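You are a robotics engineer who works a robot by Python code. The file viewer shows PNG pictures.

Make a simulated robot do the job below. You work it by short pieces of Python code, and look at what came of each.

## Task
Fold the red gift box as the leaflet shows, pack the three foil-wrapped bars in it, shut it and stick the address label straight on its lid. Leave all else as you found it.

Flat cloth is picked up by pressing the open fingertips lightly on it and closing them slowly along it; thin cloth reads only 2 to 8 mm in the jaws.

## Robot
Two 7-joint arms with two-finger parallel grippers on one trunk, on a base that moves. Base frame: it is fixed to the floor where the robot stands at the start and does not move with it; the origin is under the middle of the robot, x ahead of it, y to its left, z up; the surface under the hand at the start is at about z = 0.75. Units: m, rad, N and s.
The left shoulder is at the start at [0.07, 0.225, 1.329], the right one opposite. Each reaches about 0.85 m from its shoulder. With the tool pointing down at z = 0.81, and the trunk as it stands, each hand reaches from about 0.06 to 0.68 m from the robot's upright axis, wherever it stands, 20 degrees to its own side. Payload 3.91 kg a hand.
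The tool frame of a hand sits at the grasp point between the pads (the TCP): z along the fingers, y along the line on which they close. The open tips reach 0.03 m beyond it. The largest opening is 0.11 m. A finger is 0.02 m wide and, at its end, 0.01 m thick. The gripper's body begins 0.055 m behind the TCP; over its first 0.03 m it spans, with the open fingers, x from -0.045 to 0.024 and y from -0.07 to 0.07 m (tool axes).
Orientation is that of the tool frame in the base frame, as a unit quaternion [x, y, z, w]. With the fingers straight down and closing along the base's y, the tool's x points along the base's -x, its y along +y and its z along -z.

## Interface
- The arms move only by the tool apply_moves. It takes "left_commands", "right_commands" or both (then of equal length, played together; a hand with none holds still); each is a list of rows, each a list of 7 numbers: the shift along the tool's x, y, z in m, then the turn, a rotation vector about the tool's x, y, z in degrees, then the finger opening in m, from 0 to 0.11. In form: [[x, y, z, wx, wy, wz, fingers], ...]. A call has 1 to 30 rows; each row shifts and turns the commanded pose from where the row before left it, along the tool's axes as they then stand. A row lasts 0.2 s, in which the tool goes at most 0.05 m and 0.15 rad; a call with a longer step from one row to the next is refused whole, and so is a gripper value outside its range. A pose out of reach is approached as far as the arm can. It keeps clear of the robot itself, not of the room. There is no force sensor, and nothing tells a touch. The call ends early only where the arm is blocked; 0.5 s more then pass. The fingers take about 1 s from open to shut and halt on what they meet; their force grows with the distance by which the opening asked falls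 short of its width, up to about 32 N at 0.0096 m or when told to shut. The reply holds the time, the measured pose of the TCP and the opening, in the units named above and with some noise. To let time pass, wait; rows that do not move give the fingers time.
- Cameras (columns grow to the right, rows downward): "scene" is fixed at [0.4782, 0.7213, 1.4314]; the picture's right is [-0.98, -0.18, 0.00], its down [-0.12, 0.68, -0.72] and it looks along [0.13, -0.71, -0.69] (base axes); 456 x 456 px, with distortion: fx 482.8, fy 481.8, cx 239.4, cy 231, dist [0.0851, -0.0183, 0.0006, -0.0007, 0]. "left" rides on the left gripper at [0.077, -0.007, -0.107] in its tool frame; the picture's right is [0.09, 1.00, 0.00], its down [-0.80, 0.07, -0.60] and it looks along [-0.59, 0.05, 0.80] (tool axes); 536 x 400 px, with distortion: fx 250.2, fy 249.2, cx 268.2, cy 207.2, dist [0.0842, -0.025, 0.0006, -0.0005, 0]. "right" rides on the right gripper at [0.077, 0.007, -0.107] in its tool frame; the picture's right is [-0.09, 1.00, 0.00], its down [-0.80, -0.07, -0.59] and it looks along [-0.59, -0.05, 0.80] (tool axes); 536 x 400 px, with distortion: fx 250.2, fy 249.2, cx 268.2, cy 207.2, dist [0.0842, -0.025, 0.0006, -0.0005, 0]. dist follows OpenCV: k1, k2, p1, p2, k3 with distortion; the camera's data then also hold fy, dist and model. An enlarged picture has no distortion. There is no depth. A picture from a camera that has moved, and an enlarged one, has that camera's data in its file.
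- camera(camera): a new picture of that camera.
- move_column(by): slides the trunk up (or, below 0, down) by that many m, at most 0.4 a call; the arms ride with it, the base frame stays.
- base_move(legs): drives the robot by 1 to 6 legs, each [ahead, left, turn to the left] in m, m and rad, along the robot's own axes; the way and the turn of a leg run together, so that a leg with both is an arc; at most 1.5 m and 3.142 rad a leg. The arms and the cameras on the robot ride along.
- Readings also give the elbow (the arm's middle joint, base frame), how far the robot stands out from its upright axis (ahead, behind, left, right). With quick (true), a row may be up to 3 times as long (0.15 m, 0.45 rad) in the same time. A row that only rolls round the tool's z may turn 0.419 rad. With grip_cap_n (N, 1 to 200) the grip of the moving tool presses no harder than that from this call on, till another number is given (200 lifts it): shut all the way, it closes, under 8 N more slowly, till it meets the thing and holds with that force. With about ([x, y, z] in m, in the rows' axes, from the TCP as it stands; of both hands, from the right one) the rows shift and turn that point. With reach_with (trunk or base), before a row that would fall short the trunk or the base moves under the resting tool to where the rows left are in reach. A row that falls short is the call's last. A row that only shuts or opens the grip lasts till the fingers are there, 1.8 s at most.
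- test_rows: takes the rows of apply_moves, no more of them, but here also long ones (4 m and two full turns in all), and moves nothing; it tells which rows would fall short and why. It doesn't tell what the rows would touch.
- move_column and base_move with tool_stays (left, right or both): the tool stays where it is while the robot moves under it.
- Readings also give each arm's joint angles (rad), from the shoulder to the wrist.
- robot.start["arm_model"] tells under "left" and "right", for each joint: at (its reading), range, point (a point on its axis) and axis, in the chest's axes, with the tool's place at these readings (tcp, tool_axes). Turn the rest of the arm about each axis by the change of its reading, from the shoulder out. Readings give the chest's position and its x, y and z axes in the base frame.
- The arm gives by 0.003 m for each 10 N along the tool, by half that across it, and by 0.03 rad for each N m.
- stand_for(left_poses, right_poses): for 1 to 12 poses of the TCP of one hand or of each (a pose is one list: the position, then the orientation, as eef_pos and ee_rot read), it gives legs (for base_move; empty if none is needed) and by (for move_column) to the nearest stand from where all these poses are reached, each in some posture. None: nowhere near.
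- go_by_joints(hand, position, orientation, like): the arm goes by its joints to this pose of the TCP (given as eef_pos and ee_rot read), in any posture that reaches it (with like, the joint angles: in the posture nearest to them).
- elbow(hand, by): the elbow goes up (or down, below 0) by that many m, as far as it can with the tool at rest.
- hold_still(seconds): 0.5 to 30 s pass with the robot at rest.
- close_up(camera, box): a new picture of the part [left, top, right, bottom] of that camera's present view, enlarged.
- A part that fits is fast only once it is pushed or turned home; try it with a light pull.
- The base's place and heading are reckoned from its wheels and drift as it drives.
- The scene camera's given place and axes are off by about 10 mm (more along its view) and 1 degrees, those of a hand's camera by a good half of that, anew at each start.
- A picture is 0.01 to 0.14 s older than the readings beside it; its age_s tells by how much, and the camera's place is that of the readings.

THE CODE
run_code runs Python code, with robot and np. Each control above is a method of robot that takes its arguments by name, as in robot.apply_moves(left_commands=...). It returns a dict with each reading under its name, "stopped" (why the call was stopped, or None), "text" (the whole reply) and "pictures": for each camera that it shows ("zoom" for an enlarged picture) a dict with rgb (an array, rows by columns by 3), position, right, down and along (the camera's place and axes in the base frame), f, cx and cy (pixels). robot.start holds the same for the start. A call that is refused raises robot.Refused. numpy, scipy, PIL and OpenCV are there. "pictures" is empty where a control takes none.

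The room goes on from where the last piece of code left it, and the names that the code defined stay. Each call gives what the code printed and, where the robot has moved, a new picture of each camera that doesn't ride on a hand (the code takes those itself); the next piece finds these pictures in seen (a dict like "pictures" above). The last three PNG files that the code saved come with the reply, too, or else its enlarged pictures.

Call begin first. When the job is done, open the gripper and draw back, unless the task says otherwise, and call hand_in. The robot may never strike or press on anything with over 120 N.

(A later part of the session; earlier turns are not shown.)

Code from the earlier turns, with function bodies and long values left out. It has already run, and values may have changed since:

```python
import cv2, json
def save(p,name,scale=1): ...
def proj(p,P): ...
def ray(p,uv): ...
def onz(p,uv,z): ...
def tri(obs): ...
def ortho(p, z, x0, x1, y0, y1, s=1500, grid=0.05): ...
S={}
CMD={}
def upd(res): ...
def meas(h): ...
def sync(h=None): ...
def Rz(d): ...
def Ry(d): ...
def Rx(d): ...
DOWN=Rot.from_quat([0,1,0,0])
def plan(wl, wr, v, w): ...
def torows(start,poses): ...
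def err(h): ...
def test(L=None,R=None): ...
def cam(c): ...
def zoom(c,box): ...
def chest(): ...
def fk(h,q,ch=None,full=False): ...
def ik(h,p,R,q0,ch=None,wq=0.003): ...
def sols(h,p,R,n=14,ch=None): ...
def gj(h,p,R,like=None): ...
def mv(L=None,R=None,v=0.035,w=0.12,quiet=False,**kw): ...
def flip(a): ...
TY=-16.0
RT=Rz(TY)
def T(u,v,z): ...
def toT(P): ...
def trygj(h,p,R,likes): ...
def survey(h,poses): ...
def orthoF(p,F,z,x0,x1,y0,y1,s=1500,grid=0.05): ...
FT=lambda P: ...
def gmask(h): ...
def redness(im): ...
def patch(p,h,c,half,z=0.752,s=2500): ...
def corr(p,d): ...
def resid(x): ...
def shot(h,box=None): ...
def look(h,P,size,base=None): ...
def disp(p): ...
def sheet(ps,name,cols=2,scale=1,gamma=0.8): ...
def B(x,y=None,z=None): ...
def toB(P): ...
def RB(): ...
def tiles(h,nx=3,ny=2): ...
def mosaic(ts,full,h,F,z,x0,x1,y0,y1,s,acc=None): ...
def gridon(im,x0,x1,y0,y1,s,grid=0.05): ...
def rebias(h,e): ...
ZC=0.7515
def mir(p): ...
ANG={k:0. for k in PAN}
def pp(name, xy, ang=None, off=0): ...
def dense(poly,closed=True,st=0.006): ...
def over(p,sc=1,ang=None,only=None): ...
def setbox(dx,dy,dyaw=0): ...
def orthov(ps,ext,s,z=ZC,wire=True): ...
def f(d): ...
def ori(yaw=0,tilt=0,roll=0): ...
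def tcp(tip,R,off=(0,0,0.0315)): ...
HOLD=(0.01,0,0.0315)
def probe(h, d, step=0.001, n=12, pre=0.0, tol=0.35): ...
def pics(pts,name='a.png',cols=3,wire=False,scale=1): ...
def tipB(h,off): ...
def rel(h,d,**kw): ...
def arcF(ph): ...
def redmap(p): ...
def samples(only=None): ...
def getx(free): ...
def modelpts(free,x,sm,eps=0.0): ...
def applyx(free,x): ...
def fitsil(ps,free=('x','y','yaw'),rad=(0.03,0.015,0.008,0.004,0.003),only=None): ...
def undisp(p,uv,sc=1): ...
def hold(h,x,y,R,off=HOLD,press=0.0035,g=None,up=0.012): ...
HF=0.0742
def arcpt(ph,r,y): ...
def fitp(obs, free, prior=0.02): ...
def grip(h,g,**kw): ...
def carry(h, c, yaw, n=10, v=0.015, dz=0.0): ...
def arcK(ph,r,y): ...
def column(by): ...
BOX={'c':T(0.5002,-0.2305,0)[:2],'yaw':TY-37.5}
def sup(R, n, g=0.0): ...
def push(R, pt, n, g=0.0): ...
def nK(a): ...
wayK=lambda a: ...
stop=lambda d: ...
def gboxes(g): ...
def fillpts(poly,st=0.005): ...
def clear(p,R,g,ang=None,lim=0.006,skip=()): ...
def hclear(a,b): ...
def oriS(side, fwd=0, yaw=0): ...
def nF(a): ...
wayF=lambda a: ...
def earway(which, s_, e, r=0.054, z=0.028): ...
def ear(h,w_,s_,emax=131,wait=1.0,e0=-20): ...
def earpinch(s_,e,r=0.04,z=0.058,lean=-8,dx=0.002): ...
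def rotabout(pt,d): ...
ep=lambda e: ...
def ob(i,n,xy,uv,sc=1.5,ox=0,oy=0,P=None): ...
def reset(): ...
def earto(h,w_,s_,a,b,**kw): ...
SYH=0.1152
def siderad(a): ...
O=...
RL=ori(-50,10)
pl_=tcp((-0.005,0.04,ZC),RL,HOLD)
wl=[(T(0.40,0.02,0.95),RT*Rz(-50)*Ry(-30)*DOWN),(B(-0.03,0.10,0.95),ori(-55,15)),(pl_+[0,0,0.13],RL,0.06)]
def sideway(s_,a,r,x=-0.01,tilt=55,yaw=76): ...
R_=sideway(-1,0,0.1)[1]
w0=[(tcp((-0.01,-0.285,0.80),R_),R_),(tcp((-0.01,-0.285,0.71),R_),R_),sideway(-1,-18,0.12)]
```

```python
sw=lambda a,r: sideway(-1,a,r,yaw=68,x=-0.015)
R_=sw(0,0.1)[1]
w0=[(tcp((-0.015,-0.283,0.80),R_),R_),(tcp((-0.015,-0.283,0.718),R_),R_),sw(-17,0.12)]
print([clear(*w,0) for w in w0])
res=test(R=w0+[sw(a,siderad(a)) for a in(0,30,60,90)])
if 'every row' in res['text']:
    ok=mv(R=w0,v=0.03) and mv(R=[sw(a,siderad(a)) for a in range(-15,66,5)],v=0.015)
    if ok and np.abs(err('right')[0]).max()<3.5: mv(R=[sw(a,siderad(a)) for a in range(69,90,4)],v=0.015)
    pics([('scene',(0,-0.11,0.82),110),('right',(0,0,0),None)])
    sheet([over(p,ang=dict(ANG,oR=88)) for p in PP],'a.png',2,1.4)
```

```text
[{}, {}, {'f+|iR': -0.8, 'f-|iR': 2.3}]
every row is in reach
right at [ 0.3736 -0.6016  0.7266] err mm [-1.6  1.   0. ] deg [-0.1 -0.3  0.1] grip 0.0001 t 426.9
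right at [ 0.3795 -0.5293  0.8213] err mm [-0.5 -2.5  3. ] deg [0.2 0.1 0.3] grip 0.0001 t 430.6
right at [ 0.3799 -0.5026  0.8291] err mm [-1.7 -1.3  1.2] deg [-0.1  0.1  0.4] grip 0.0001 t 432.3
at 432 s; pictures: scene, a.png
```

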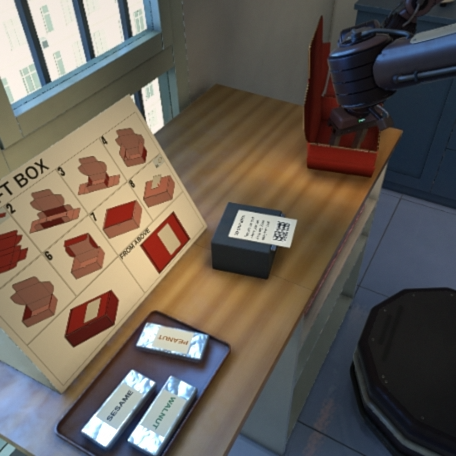

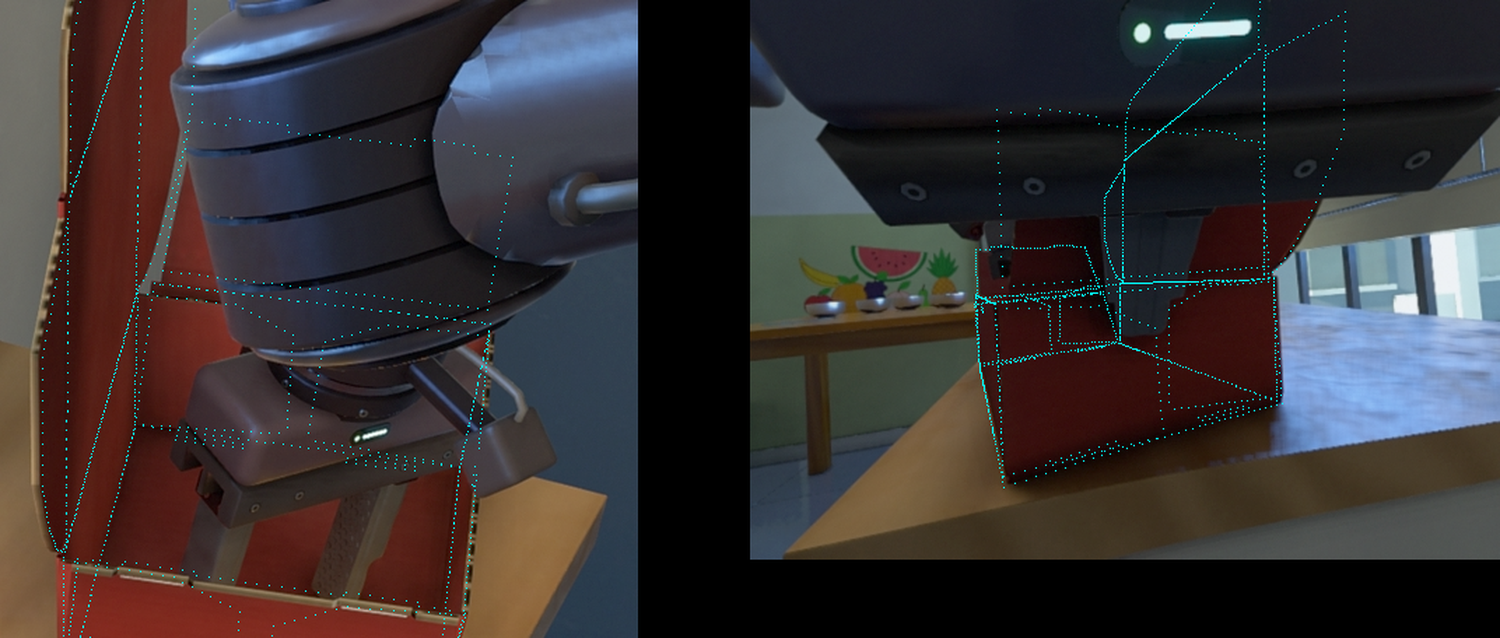

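```python
upd(robot.hold_still(seconds=1))
mv(R=[sw(a,0.058) for a in range(84,35,-8)],v=0.02,quiet=True)
mv(R=[(CMD['right'][0]+RB().apply([-0.01,-0.05,-0.005]),None),(CMD['right'][0]+RB().apply([-0.02,-0.11,0.02]),None)],quiet=True)
ANG['oR']=57
def rollpose(s_,yy,zz,g,tilt,corner='pad',x=-0.008,fwd=6):
    # pose that puts the inner finger's tip corner at |y|=yy, height zz over the floor
    R=oriS(s_*tilt,fwd); o=(0,-s_*(g/2+(0.009 if corner=='out' else 0)),0.0315)
    return (tcp((x,s_*yy,ZC+zz),R,o),R,g)
def rollA(s_,psi,g=0.062,tilt=15,r=0.047):
    b=np.radians(psi/2); t=np.radians(psi)
    hy=SYH-0.0064*np.sin(b); hz=0.0707+0.0064*np.cos(b)
    y=hy-r*np.sin(t)+0.001*np.cos(t); z=hz+r*np.cos(t)+0.001*np.sin(t)
    if psi>75: z+=0.009*np.sin(np.radians(tilt))*(psi-75)/15
    return rollpose(s_,y,z,g,tilt,'out')
def angs(s_,a,psi):
    k='L' if s_>0 else 'R'; return {'o'+k:a,'s'+k:psi/2,'i'+k:psi/2}
def rollpre(s_): return [rollpose(s_,0.228,0.112,0.062,15,'out'),rollpose(s_,0.185,0.114,0.062,15,'out'),rollpose(s_,0.16,0.117,0.062,15,'out'),rollpose(s_,0.13,0.12,0.062,15,'out')]
def rollB(s_): return [rollpose(s_,0.068,0.060,0.052,10),rollpose(s_,0.070,0.048,0.048,4),rollpose(s_,0.077,0.036,0.041,0),rollpose(s_,0.085,0.027,0.033,0),rollpose(s_,0.095,0.018,0.023,0)]
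hl=(CMD['left'][0],CMD['left'][1],0.06)
for w,a in zip(rollpre(-1),[(57,0),(60,3),(66,15),(75,25)]): print(clear(*w,angs(-1,*a)))
for psi in (20,45,70,90): print(psi,clear(*rollA(-1,psi),angs(-1,90,psi)),hclear(hl,rollA(-1,psi)))
for w,psi in zip(rollB(-1),(104,120,137,151,165)): print(psi,clear(*w,angs(-1,90,psi)),hclear(hl,w))
test(R=[(B(-0.04,-0.29,0.90),ori(30,25))]+rollpre(-1)+[rollA(-1,45),rollA(-1,90)]+rollB(-1))
```

```text
{}
{'f+|iR': 2.7}
{'f+|iR': 3.5}
{'f+|iR': 3.6}
20 {'f+|iR': -0.1} (0.073, 'wrist2|body')
45 {'f+|iR': -0.1} (0.054, 'wrist2|body')
70 {'f+|iR': 0.1} (0.046, 'wrist2|body')
90 {'f+|iR': 1.1} (0.046, 'wrist2|body')
104 {'f-|eFR': 0.5, 'f-|oR': 3.9, 'f+|iR': -2.9} (0.026, 'body|body')
120 {'f-|eFR': -0.9, 'f-|oR': 2.7, 'f-|sR': 4.5, 'f+|iR': -1.4} (0.015, 'body|body')
137 {'f-|eFR': -0.9, 'f-|oR': 2.8, 'f-|sR': 2.8, 'f+|iR': 0.0} (0.011, 'body|body')
151 {'f-|eFR': -0.9, 'f-|oR': 2.8, 'f-|sR': 2.8, 'f+|iR': -0.5} (0.013, 'body|body')
165 {'f-|eFR': -0.9, 'f-|oR': 2.8, 'f-|sR': 2.8, 'f+|iR': 0.3} (0.016, 'body|body')
every row is in reach
at 437 s; pictures: scene
```

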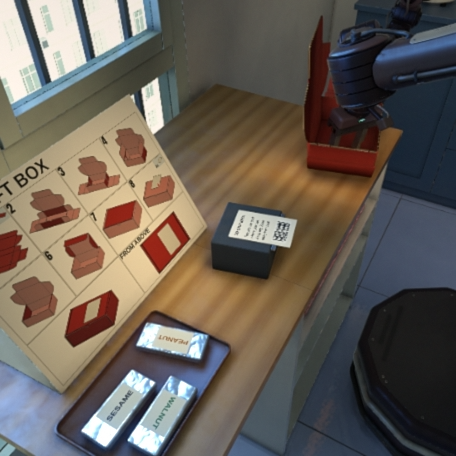

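```python
rel('left',(0,0,0.015),quiet=True,v=0.008)
RL=ori(-62,10); print(clear(tcp((-0.006,0.052,ZC),RL,HOLD),RL,0.06,lim=0.01))
hold('left',-0.006,0.052,RL,g=0.06,press=0.005)
hl=(CMD['left'][0],CMD['left'][1],0.06); print([hclear(hl,w) for w in rollB(-1)])
ok=mv(R=[(B(-0.04,-0.29,0.90),ori(30,25),0.062),rollpose(-1,0.24,0.115,0.062,15,'out')])
print(S['right_joint angles'])
pics([('right',(0,0,0),None),('left',(0,0,0),None)]); sheet([over(p) for p in PP],'a.png',2,1.5)
```

```text
{'f+|base': 0.4, 'f-|base': 0.3, 'f+|table': 1.5, 'f-|table': 1.5}
left holds [-0.0053  0.0521  0.7505] over 5.0
[(0.047, 'wrist2|body'), (0.035, 'wrist2|body'), (0.035, 'wrist|body'), (0.037, 'motor|body'), (0.041, 'body|body')]
right at [ 0.3847 -0.6368  0.8844] err mm [-1.6  1.9 -2. ] deg [ 0. -0. -0.] grip 0.0619 t 443.2
[1.23, 1.22, -1.41, 1.454, -1.29, 0.164, 1.587]
at 443 s; pictures: scene, a.png
```

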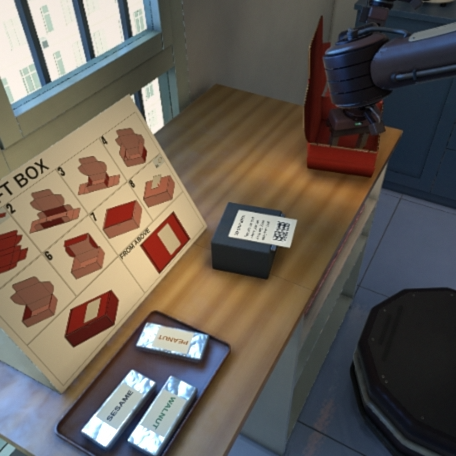

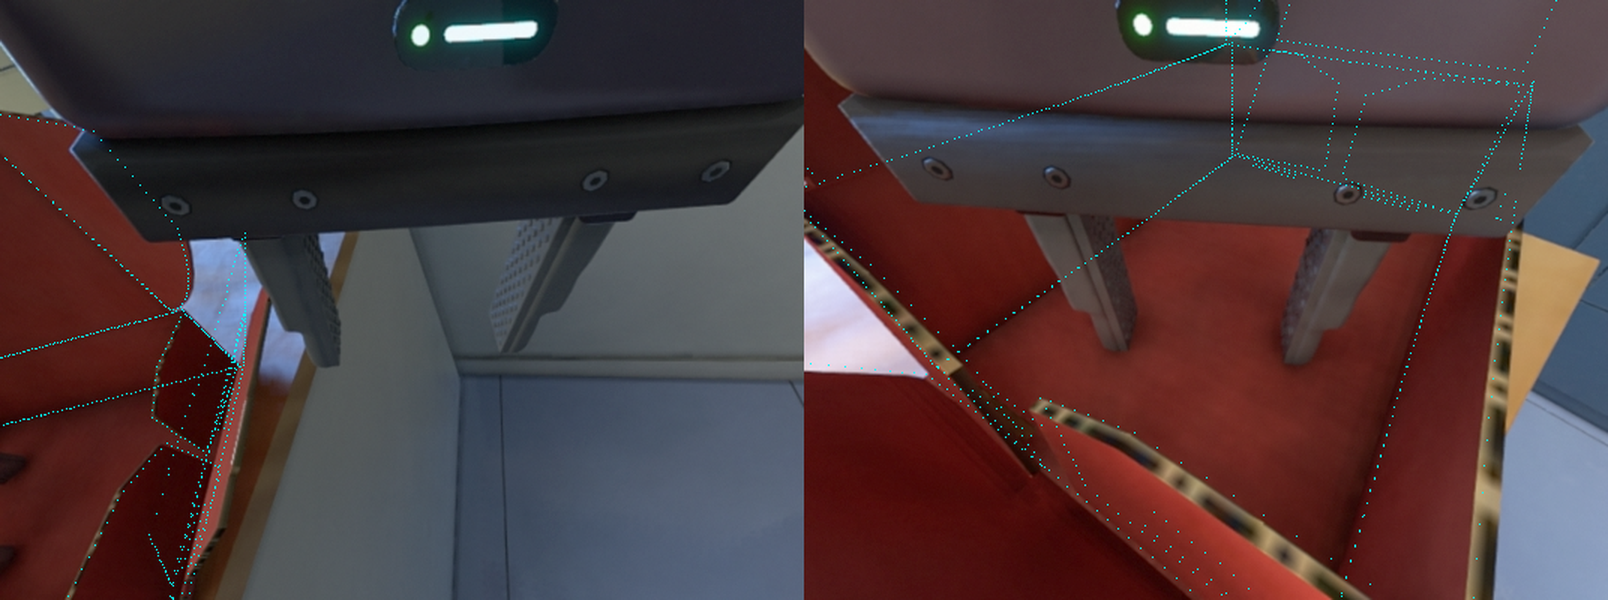

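```python
def rollpre(s_): return [rollpose(s_,0.228,0.098,0.062,15,'out'),rollpose(s_,0.205,0.100,0.062,15,'out'),rollpose(s_,0.185,0.109,0.062,15,'out'),rollpose(s_,0.16,0.116,0.062,15,'out'),rollpose(s_,0.13,0.12,0.062,15,'out')]
ok=mv(R=rollpre(-1),v=0.008)
pics([('right',(0,0,0),None)]); P1=list(PP)
ok=mv(R=[rollA(-1,a) for a in (10,20,30,40,50)],v=0.008)
pics([('right',(0,0,0),None)]); sheet([over(P1[0],ang=dict(ANG,**angs(-1,75,25))),over(PP[0],ang=dict(ANG,**angs(-1,90,50)))],'a.png',2,1.5)
```

```text
right at [ 0.393  -0.5278  0.8907] err mm [-0.2  1.1 -0.7] deg [-0.1 -0.1  0.1] grip 0.0623 t 447.0
right at [ 0.3948 -0.4767  0.8768] err mm [-1.7 -0.6 -2.1] deg [-0.1 -0.1  0.1] grip 0.0619 t 449.5
at 450 s; pictures: scene, a.png
```

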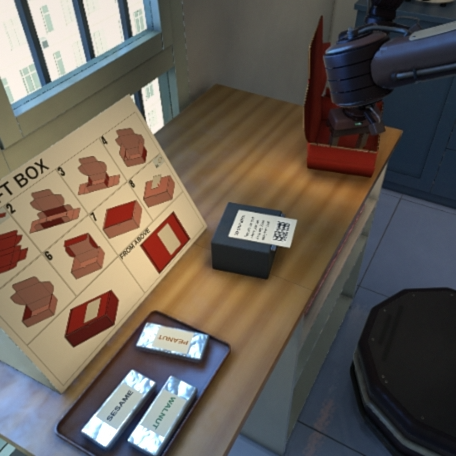

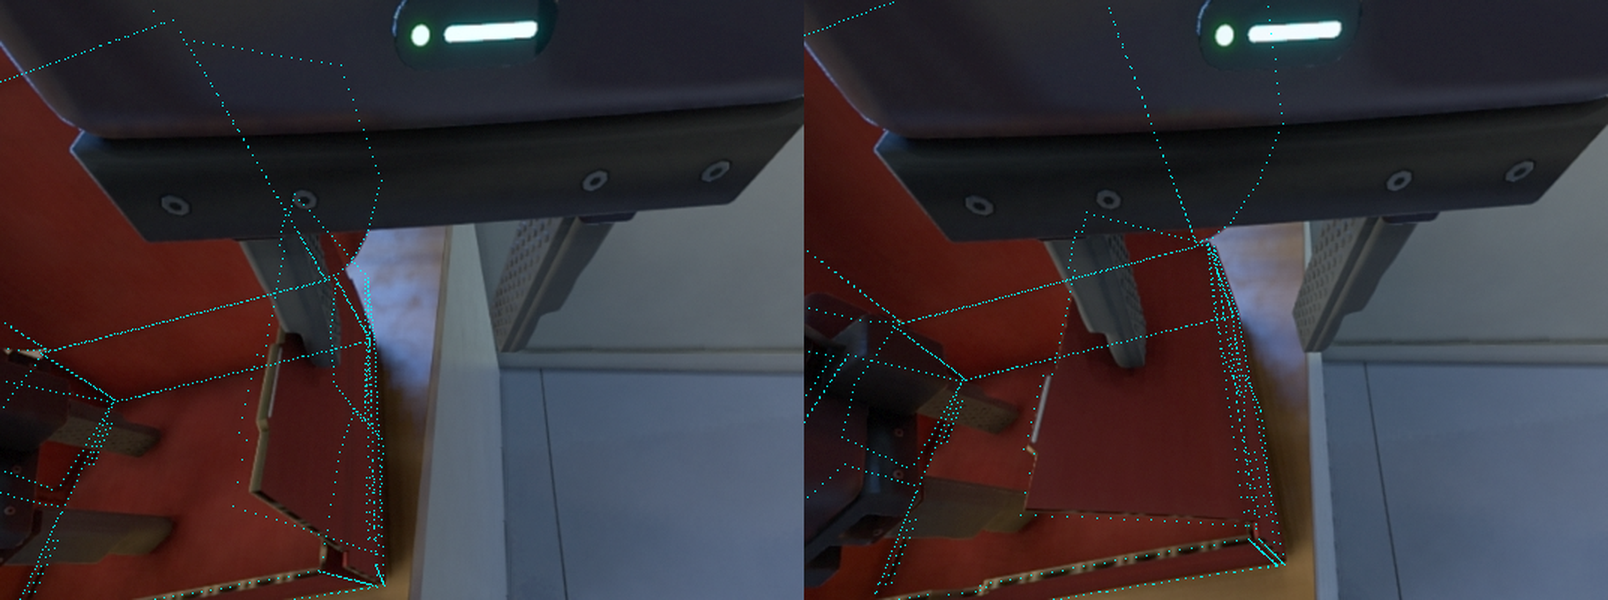

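```python
ok=mv(R=[rollA(-1,a) for a in (60,70,80,90)],v=0.008)
pics([('right',(0,0,0),None),('right',(-0.07,-0.11,0.82),130)]); P1=list(PP)
ok=ok and mv(R=rollB(-1)[:1],v=0.005)
pics([('right',(0,0,0),None),('right',(-0.07,-0.11,0.82),130)])
sheet([over(P1[0],ang=dict(ANG,**angs(-1,90,90))),P1[1],over(PP[0],ang=dict(ANG,**angs(-1,90,104))),PP[1]],'a.png',2,1.3)
```

```text
right at [ 0.3979 -0.4613  0.8481] err mm [ 0.5  1.4 -1.9] deg [ 0.  -0.1  0.1] grip 0.062 t 451.1
right at [ 0.3977 -0.4508  0.8372] err mm [-0.4  0.5 -0.6] deg [-0.2 -0.1  0.1] grip 0.0521 t 452.9
at 453 s; pictures: scene, a.png
```

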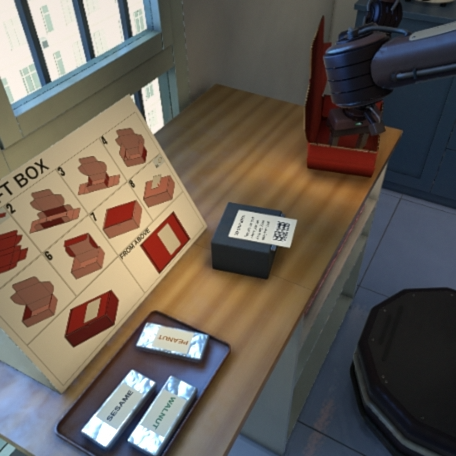

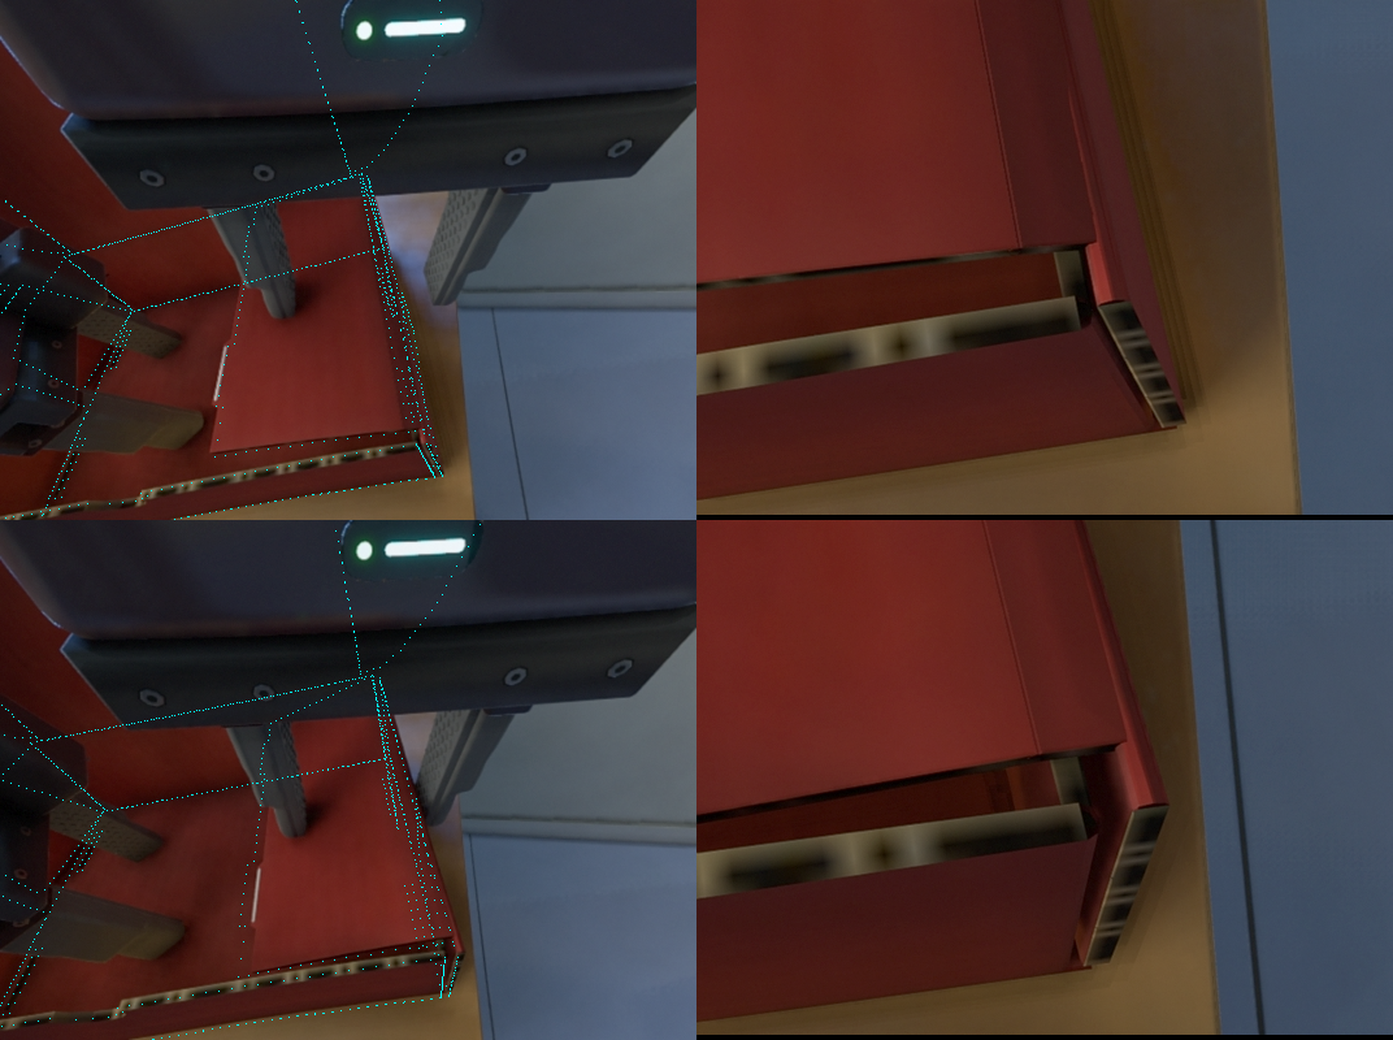

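```python
outs=[]
for w,psi in zip(rollB(-1)[1:],(120,137,151,165)):
    ok=mv(R=w,v=0.005)
    pics([('right',(0,0,0),None)]); outs.append(over(PP[0],ang=dict(ANG,**angs(-1,90,psi))))
    if not ok or np.abs(err('right')[0]).max()>3.5: break
sheet(outs,'a.png',2,1.3)
```

```text
right at [ 0.3977 -0.4479  0.8283] err mm [-0.6  0.5 -0.8] deg [-0.  0.  0.] grip 0.048 t 453.9
right at [ 0.3969 -0.4489  0.8203] err mm [-1.3  0.9  1.5] deg [ 0.1 -0.4  0. ] grip 0.0418 t 454.9
right at [ 0.3962 -0.4528  0.8089] err mm [-1.7  1.  -0.9] deg [0.1 0.  0.1] grip 0.033 t 455.7
right at [ 0.3982 -0.4578  0.8054] err mm [0.6 1.  4.6] deg [ 0.1  0.1 -0.1] grip 0.0255 t 456.8
at 457 s; pictures: scene, a.png
```

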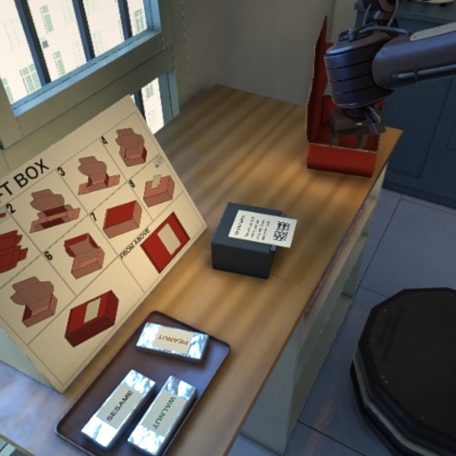

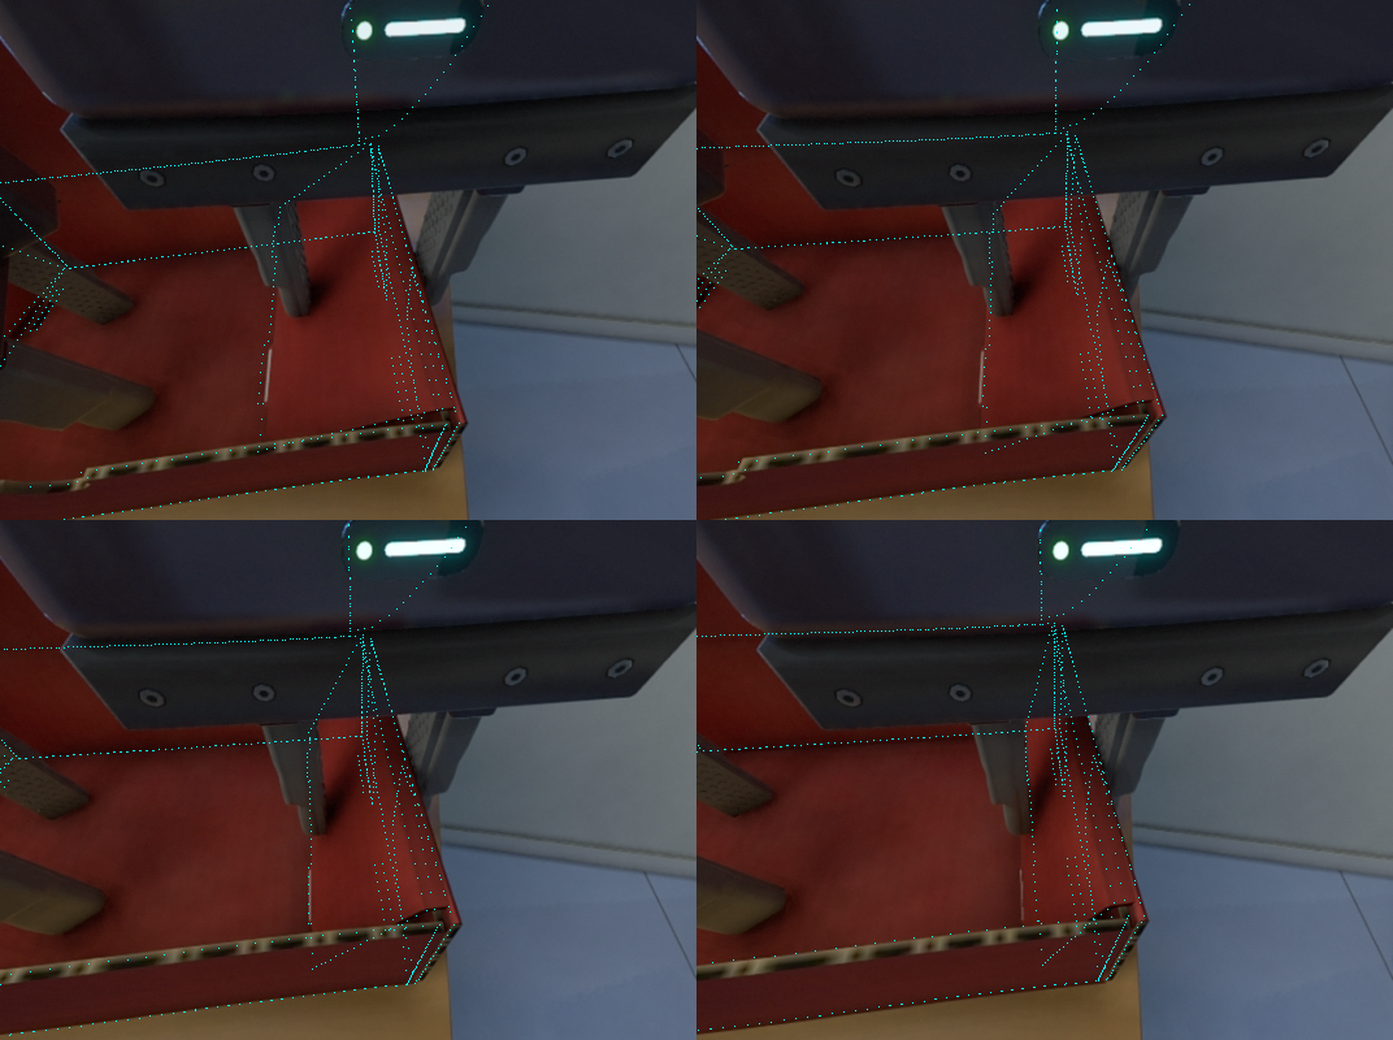

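```python
rel('right',(0,0,0.006),v=0.003)
outs=[]
pics([('right',(-0.04,-0.105,0.77),130)]); outs.append(PP[0])
for g_,z_ in((0.018,0.025),(0.012,0.026)):
    ok=mv(R=rollpose(-1,0.1172-g_,z_,g_,0),v=0.003)
    pics([('right',(-0.04,-0.105,0.77),130)]); outs.append(PP[0])
sheet(outs,'a.png',3,1); print(err('left'))
```

```text
right at [ 0.3983 -0.4578  0.8052] err mm [ 0.7  1.  -1.6] deg [ 0.2  0.1 -0.2] grip 0.0255 t 457.4
right at [ 0.3963 -0.4584  0.8065] err mm [-1.2  2.1 -1.3] deg [ 0.9 -0.2 -0.2] grip 0.0224 t 458.6
right at [ 0.3962 -0.4614  0.8071] err mm [-1.1  2.1 -1.7] deg [ 1.2 -0.  -0.4] grip 0.0181 t 459.7
(array([ 0.5674, -0.4011,  2.6273]), array([-0.1203, -0.0273, -0.0727]))
at 460 s; pictures: scene, a.png
```

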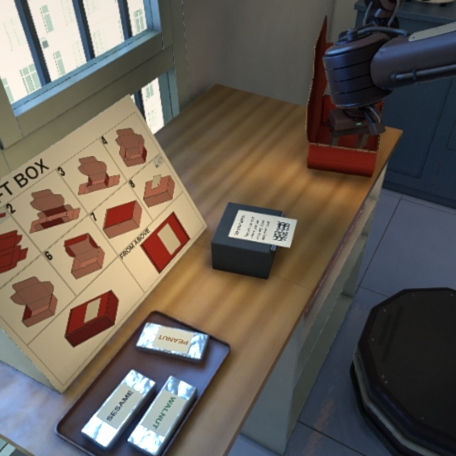

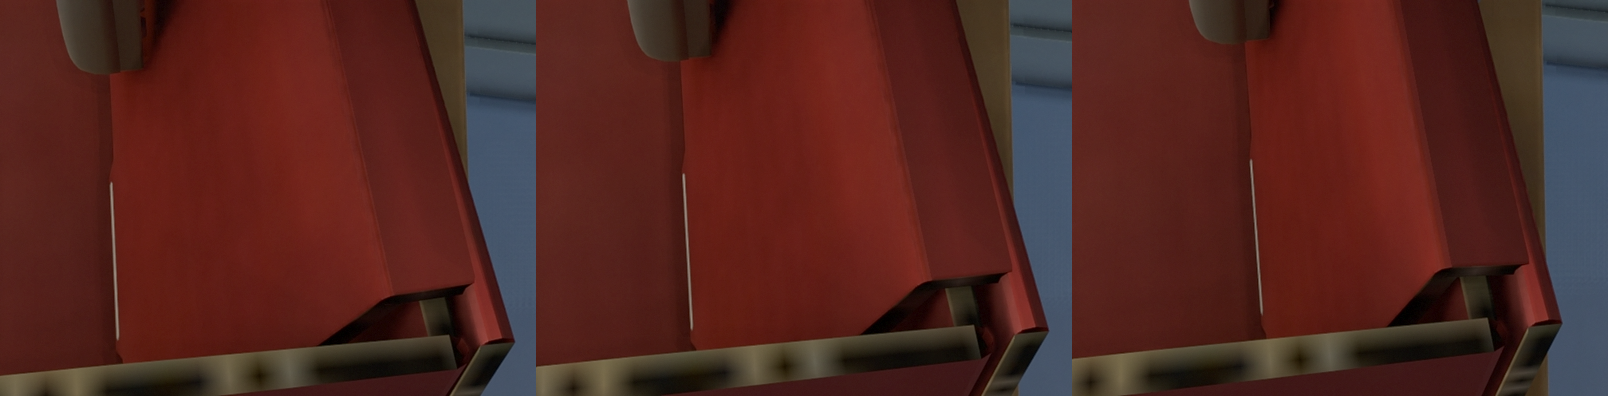

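```python
def wallpose(s_,yc,z,g,x=-0.008,fwd=6):
    R=oriS(0,fwd); return (tcp((x,s_*yc,ZC+z),R),R,g)
outs=[]
for g_,z_ in((0.007,0.027),(0.002,0.027)):
    ok=mv(R=wallpose(-1,0.1122,z_,g_),v=0.003); upd(robot.hold_still(seconds=0.5)); print(S['right_gripper_width'])
    pics([('right',(-0.04,-0.105,0.77),130)]); outs.append(PP[0])
pics([('scene',(0.03,-0.11,0.79),76)]); outs.append(PP[0])
sheet(outs,'a.png',3,1); print(err('left'))
```

```text
right at [ 0.3964 -0.4624  0.8078] err mm [-0.9  2.1 -2. ] deg [ 0.5 -0.3 -0.2] grip 0.0136 t 460.9
0.0136
right at [ 0.396  -0.4646  0.8081] err mm [-1.3 -0.1 -1.7] deg [-0.  -0.1 -0.2] grip 0.0086 t 462.3
0.0085
(array([ 0.3674, -0.2011,  2.6273]), array([ 0.0489, -0.0124, -0.3234]))
at 463 s; pictures: scene, a.png
```

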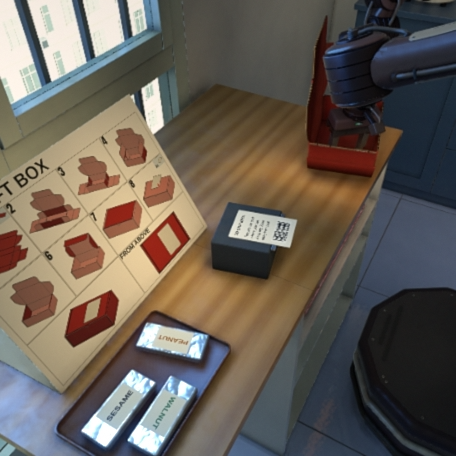

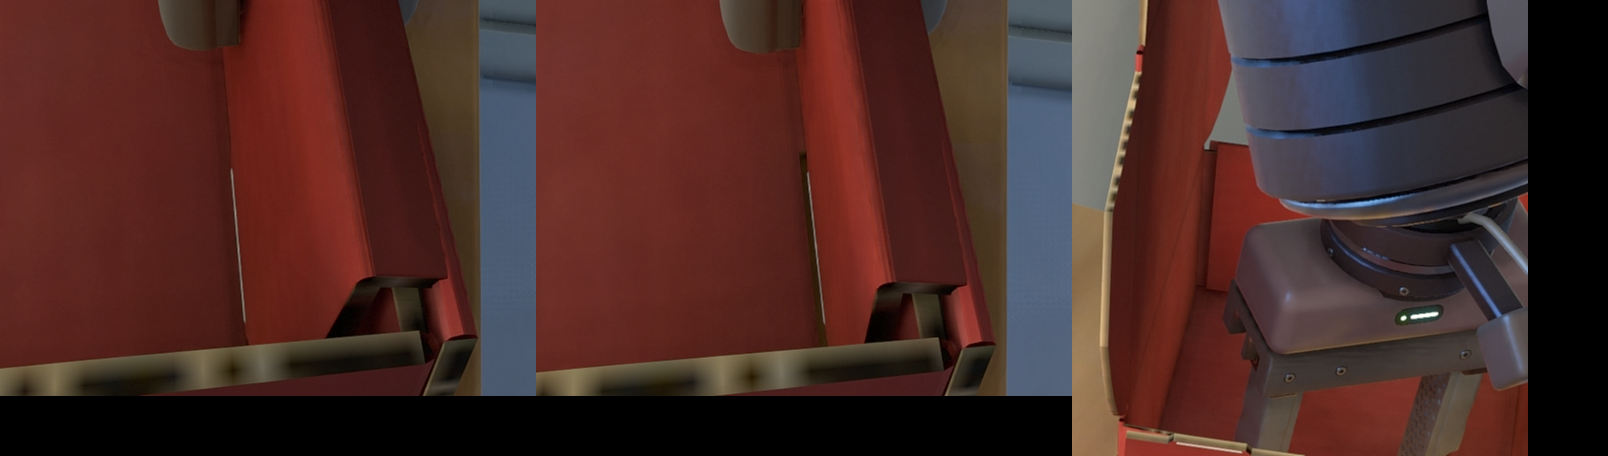

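```python
outs=[]
rel('right',(0,0,-0.004),v=0.002); pics([('right',(-0.04,-0.105,0.77),130)]); outs.append(PP[0])
rel('right',(0,0,0.003),v=0.002)
for g_ in (0.013,0.022):
    grip('right',g_); upd(robot.hold_still(seconds=0.5))
    pics([('right',(-0.04,-0.105,0.77),130)]); outs.append(PP[0])
sheet(outs,'a.png',3,1)
```

```text
right at [ 0.396  -0.4644  0.808 ] err mm [-1.3  0.1  2.2] deg [-0.2 -0.3 -0.2] grip 0.0085 t 463.3
right at [ 0.3961 -0.4645  0.808 ] err mm [-1.2 -0.  -0.8] deg [-0.2 -0.3 -0.2] grip 0.0085 t 463.8
right at [ 0.3966 -0.4629  0.8064] err mm [-0.7  1.6 -2.4] deg [-0.2 -0.2  0. ] grip 0.0126 t 464.7
right at [ 0.3964 -0.4624  0.8079] err mm [-0.9  2.1 -0.9] deg [-0.  -0.2  0. ] grip 0.0215 t 466.4
at 467 s; pictures: scene, a.png
```

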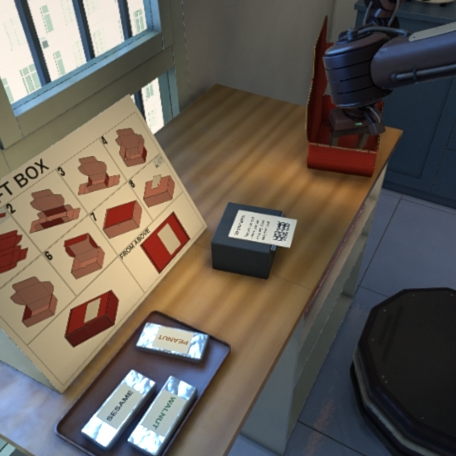

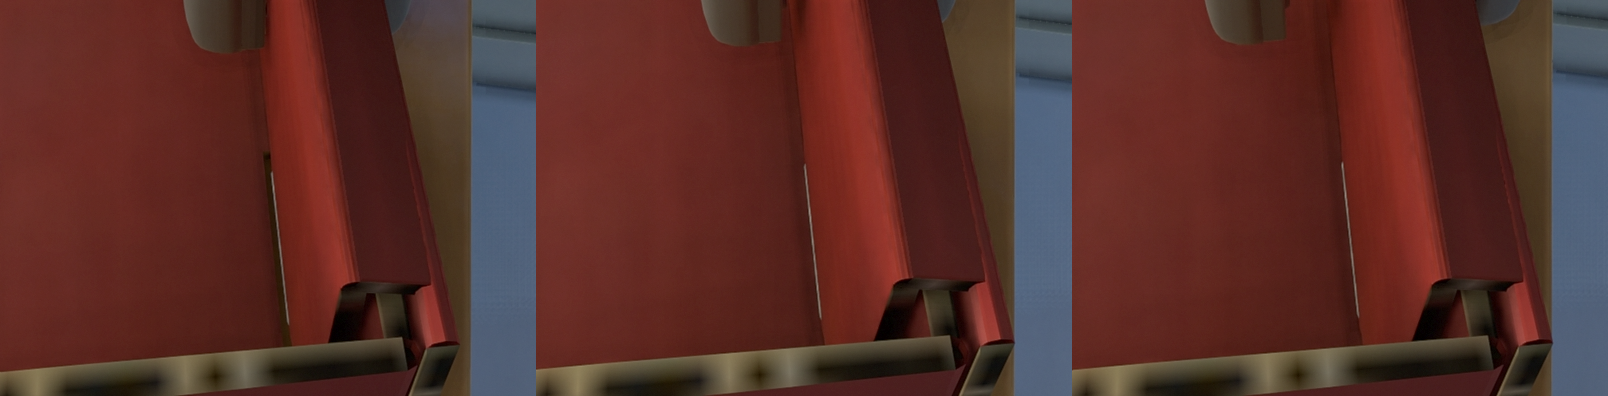

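```python
ANG.update(oR=90,sR=90,iR=90)
grip('right',0.035,quiet=True); rel('right',(0,0,0.07),quiet=True)
rel('left',(0,0,0.015),quiet=True,v=0.008); rel('left',(0,0,0.06),quiet=True)
mv(R=(B(-0.02,-0.2,0.92),ori(30,15)),quiet=True)
RV=ori(-90,28); pv=B(-0.01,-0.02,0.85); print(clear(pv,RV,0.11,lim=0.01))
mv(L=[(B(-0.01,0.02,0.88),ori(-80,18)),(pv,RV,0.11)],quiet=True)
upd(robot.hold_still(seconds=0.5))
pics([('left',(0,-0.11,0.785),200),('left',(0.04,-0.109,0.755),90),('left',(-0.04,-0.109,0.755),90),('left',(-0.06,-0.112,0.82),90),('right',(-0.07,-0.112,0.82),90),('right',(0.07,-0.112,0.82),90)])
```

```text
{'f-|F': -1.2}
at 475 s; pictures: scene, a.png
```

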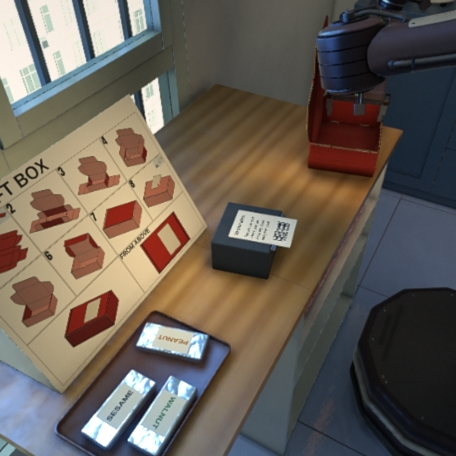

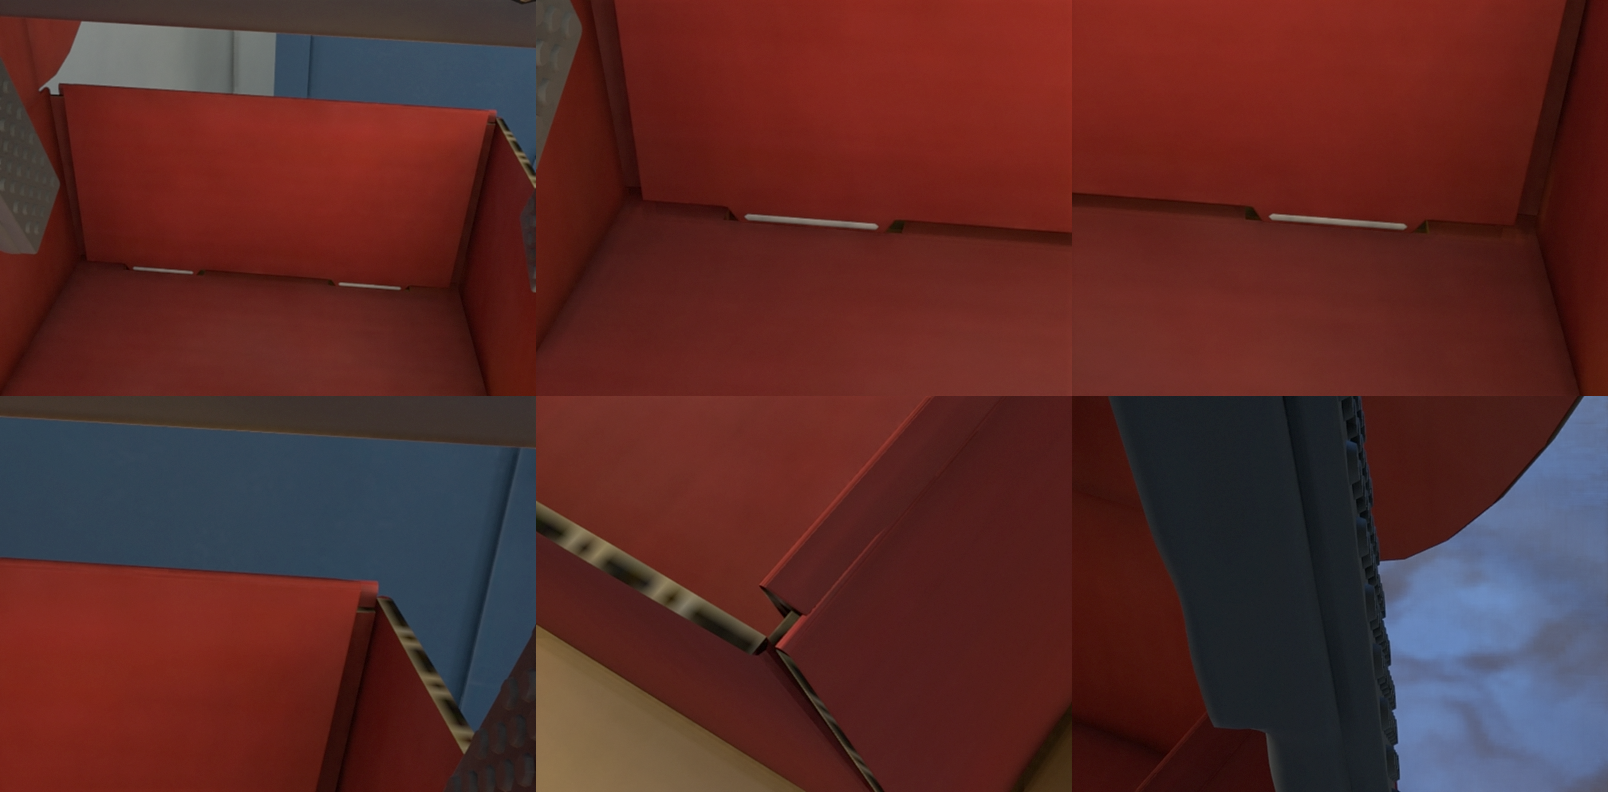

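```python
rel('left',(0.008,0.02,0.01),quiet=True)
RP=oriS(-3,4)
mv(R=[(tcp((0,-0.109,ZC+0.10),RP),RP,0.0),(tcp((0,-0.109,ZC+0.080),RP),RP)],v=0.02)
print(hclear(tuple(CMD['left']),tuple(CMD['right'])))
outs=[]; bl=shot('left'); outs.append(look('left',B(0.04,-0.109,0.755),90,bl))
for i in range(8):
    rel('right',(0,0,-0.0015),quiet=True); print(tipB('right',(0,0,0.0315))-[0,0,ZC],err('right')[0][2])
outs.append(look('left',B(0.04,-0.109,0.755),90,bl))
sheet(outs,'a.png',2,1.4)
```

```text
right at [ 0.4048 -0.4644  0.8616] err mm [-1.6 -0.9 -1.3] deg [-0.  -0.   0.2] grip 0.0001 t 477.6
(0.027, 'motor|body')
[-0.0015 -0.1081  0.0773] -1.1802030870640134
[-0.001  -0.1085  0.0749] -2.0802030870640253
[-0.0005 -0.1065  0.0739] -1.5802030870640804
[-0.0004 -0.1078  0.0732] -0.7802030870641685
[-0.0004 -0.1078  0.073 ] 0.5197969129357993
[-0.0014 -0.1074  0.0728] 1.8197969129357672
[-0.0015 -0.1073  0.0726] 3.119796912935735
[-0.0015 -0.1074  0.0725] 4.519796912935692
at 481 s; pictures: scene, a.png
```

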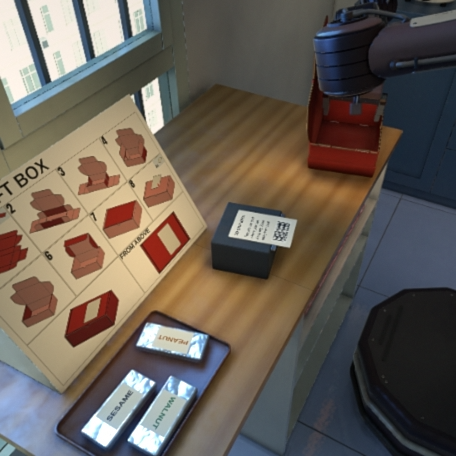

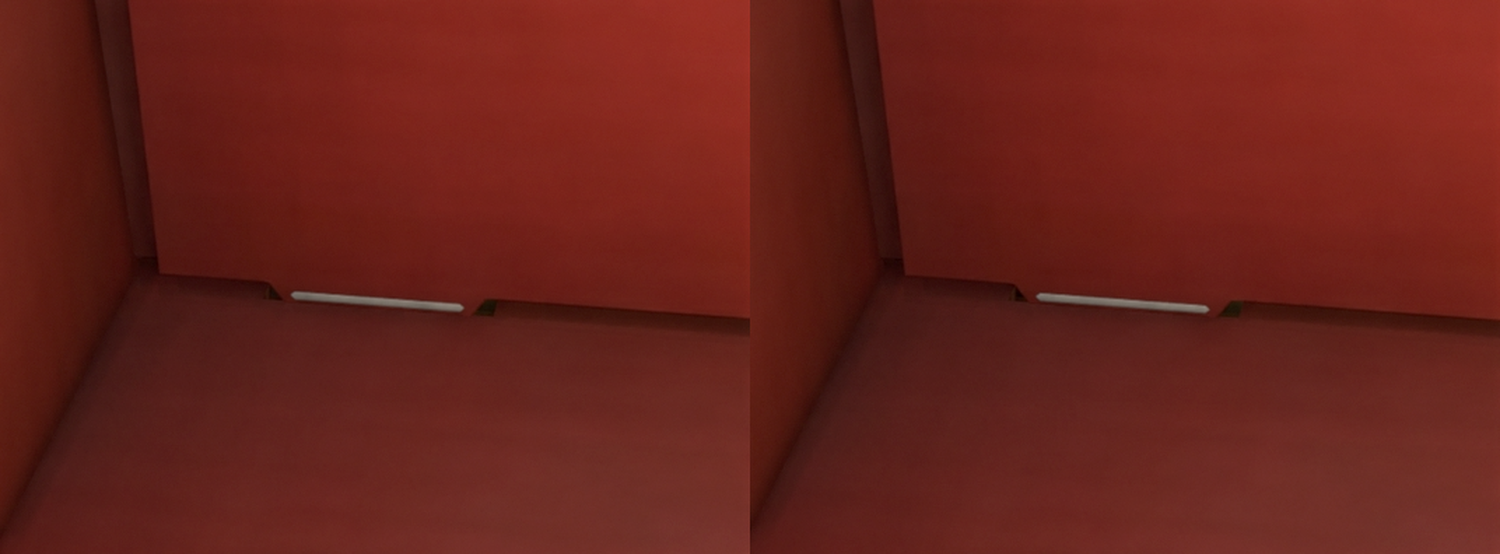

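```python
rel('right',(0,0,0.02),quiet=True,v=0.005)
mv(R=[(tcp((0,-0.12,ZC+0.13),RP),RP),(B(-0.06,-0.24,0.90),ori(30,25),0.11)],quiet=True)
RV=ori(-90,42); pv=B(0.0,-0.125,0.865); print(clear(pv,RV,0.09,lim=0.012))
RV2=oriS(0,62); pv2=tcp((-0.05,-0.112,ZC+0.10),RV2); print(clear(pv2,RV2,0.11,lim=0.012),hclear((pv,RV,0.09),tuple(CMD['right'])))
test(L=[(pv+[0,0,0.03],RV),(pv,RV)]); test(R=[(pv2,RV2)])
```

```text
{}
{} (0.037, 'f-|f+')
every row is in reach
every row is in reach
at 484 s; pictures: scene
```

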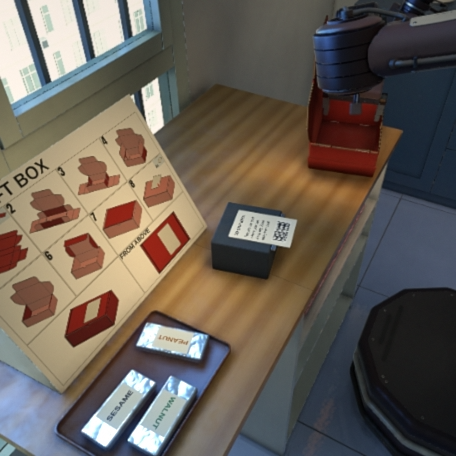

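```python
mv(R=(B(-0.08,-0.30,0.90),ori(30,30),0.11),quiet=True)
mv(L=[(CMD['left'][0]+[0,0,0.015],None,0.09),(pv+[0,0,0.015],RV),(pv,RV)],quiet=True); upd(robot.hold_still(seconds=0.5))
pics([('left',(0.028,-0.109,0.753),89)]); a1=PP[0]
mv(L=[(pv+[0,0,0.02],RV),(B(-0.02,0.05,0.92),ori(-70,20))],quiet=True)
mv(R=[(pv2+RB().apply([-0.04,-0.03,0.02]),RV2),(pv2,RV2)],quiet=True); upd(robot.hold_still(seconds=0.5))
pics([('right',(-0.074,-0.112,0.812),89),('right',(-0.074,-0.112,0.79),180)])
a=disp(a1)[100:300,130:400]
sheet([cv2.resize(a,(536,396),interpolation=cv2.INTER_CUBIC)]+PP,'a.png',3,1,gamma=0.6)
```

```text
at 492 s; pictures: scene, a.png
```

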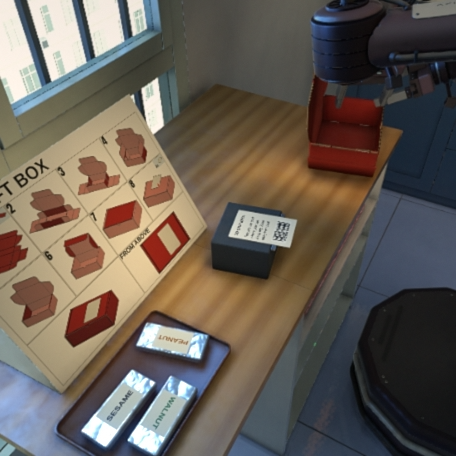

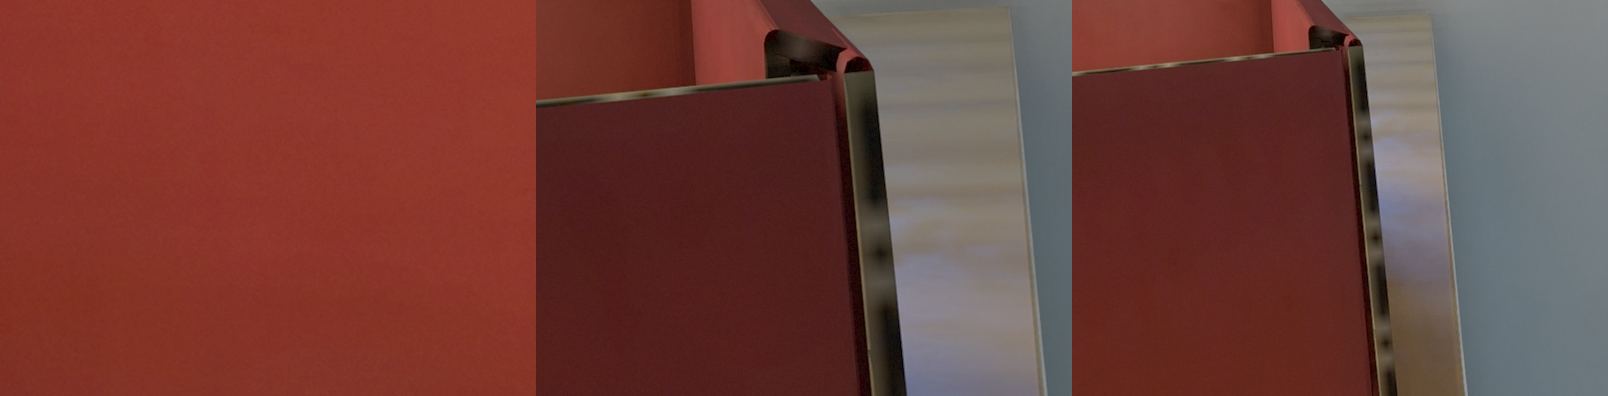

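```python
ANG.update(oR=89,sR=73,iR=107)
RP=ori(88,12); pr_=tcp((0,-0.107,ZC+0.074),RP)
RN=ori(-90,36); pn=lambda y:push(RN,(0,y,ZC+0.030),(0,-1,0),0.02)
print(clear(pr_,RP,0,lim=0.008),clear(pn(-0.104),RN,0.02,lim=0.008),clear(pn(-0.08)+[0,0,0.03],RN,0.02,lim=0.008),hclear((pr_,RP,0),(pn(-0.108),RN,0.02)))
wr=[(B(-0.08,-0.2,0.89),ori(40,30),0.0),(pr_+[0,0,0.03],RP,0.0)]; wl=[(pn(-0.06)+[0,0,0.08],RN,0.02),(pn(-0.08)+[0,0,0.0],RN),(pn(-0.10),RN)]
test(R=wr+[(pr_,RP)]); test(L=wl)
```

```text
{'body|dR': 4.9, 'f+|oR': 1.2, 'f-|oR': 1.3, 'f+|sR': 0.5, 'f-|sR': 0.6, 'f+|iR': 0.5, 'f-|iR': 0.6} {'f+|eKR': 6.7, 'f+|iR': 6.7, 'f-|iR': 6.7} {} (0.015, 'f+|f-')
every row is in reach
every row is in reach
at 492 s; pictures: scene
```

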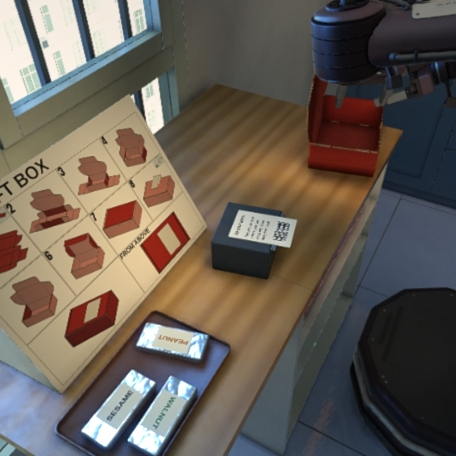

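```python
ok=mv(R=wr,v=0.025) and mv(L=wl,v=0.02)
bl=shot('left'); o=[look('left',B(0.04,-0.107,0.753),100,bl)]
mv(R=(pr_+[0,0,0.004],RP),v=0.008)
for i in range(5):
    rel('right',(0,0,-0.002),quiet=True); print(tipB('right',(0,0,0.0315))-[0,0,ZC],err('right')[0][2])
o.append(look('left',B(0.04,-0.107,0.753),100,bl)); o.append(shot('left'))
sheet(o,'a.png',3,1,gamma=0.7)
```

```text
right at [ 0.408  -0.466   0.8851] err mm [-0.2  0.5 -1.2] deg [0.  0.1 0.3] grip 0.0001 t 495.6
left at [ 0.41   -0.4236  0.8056] err mm [-1.   1.8 -1.4] deg [ 0.1 -0.2 -0. ] grip 0.0199 t 498.3
right at [ 0.4082 -0.4665  0.8584] err mm [-0.  -0.  -1.9] deg [ 0.1 -0.   0.2] grip 0.0001 t 499.4
[-0.0001 -0.1068  0.0749] -1.1116494231148133
[-0.0001 -0.1066  0.0748] 0.7883505768851995
[-0.0001 -0.1066  0.0746] 2.5883505768852233
[-0.     -0.1066  0.0744] 4.388350576885247
[ 0.0004 -0.1058  0.0729] 4.888350576885192
at 502 s; pictures: scene, a.png
```

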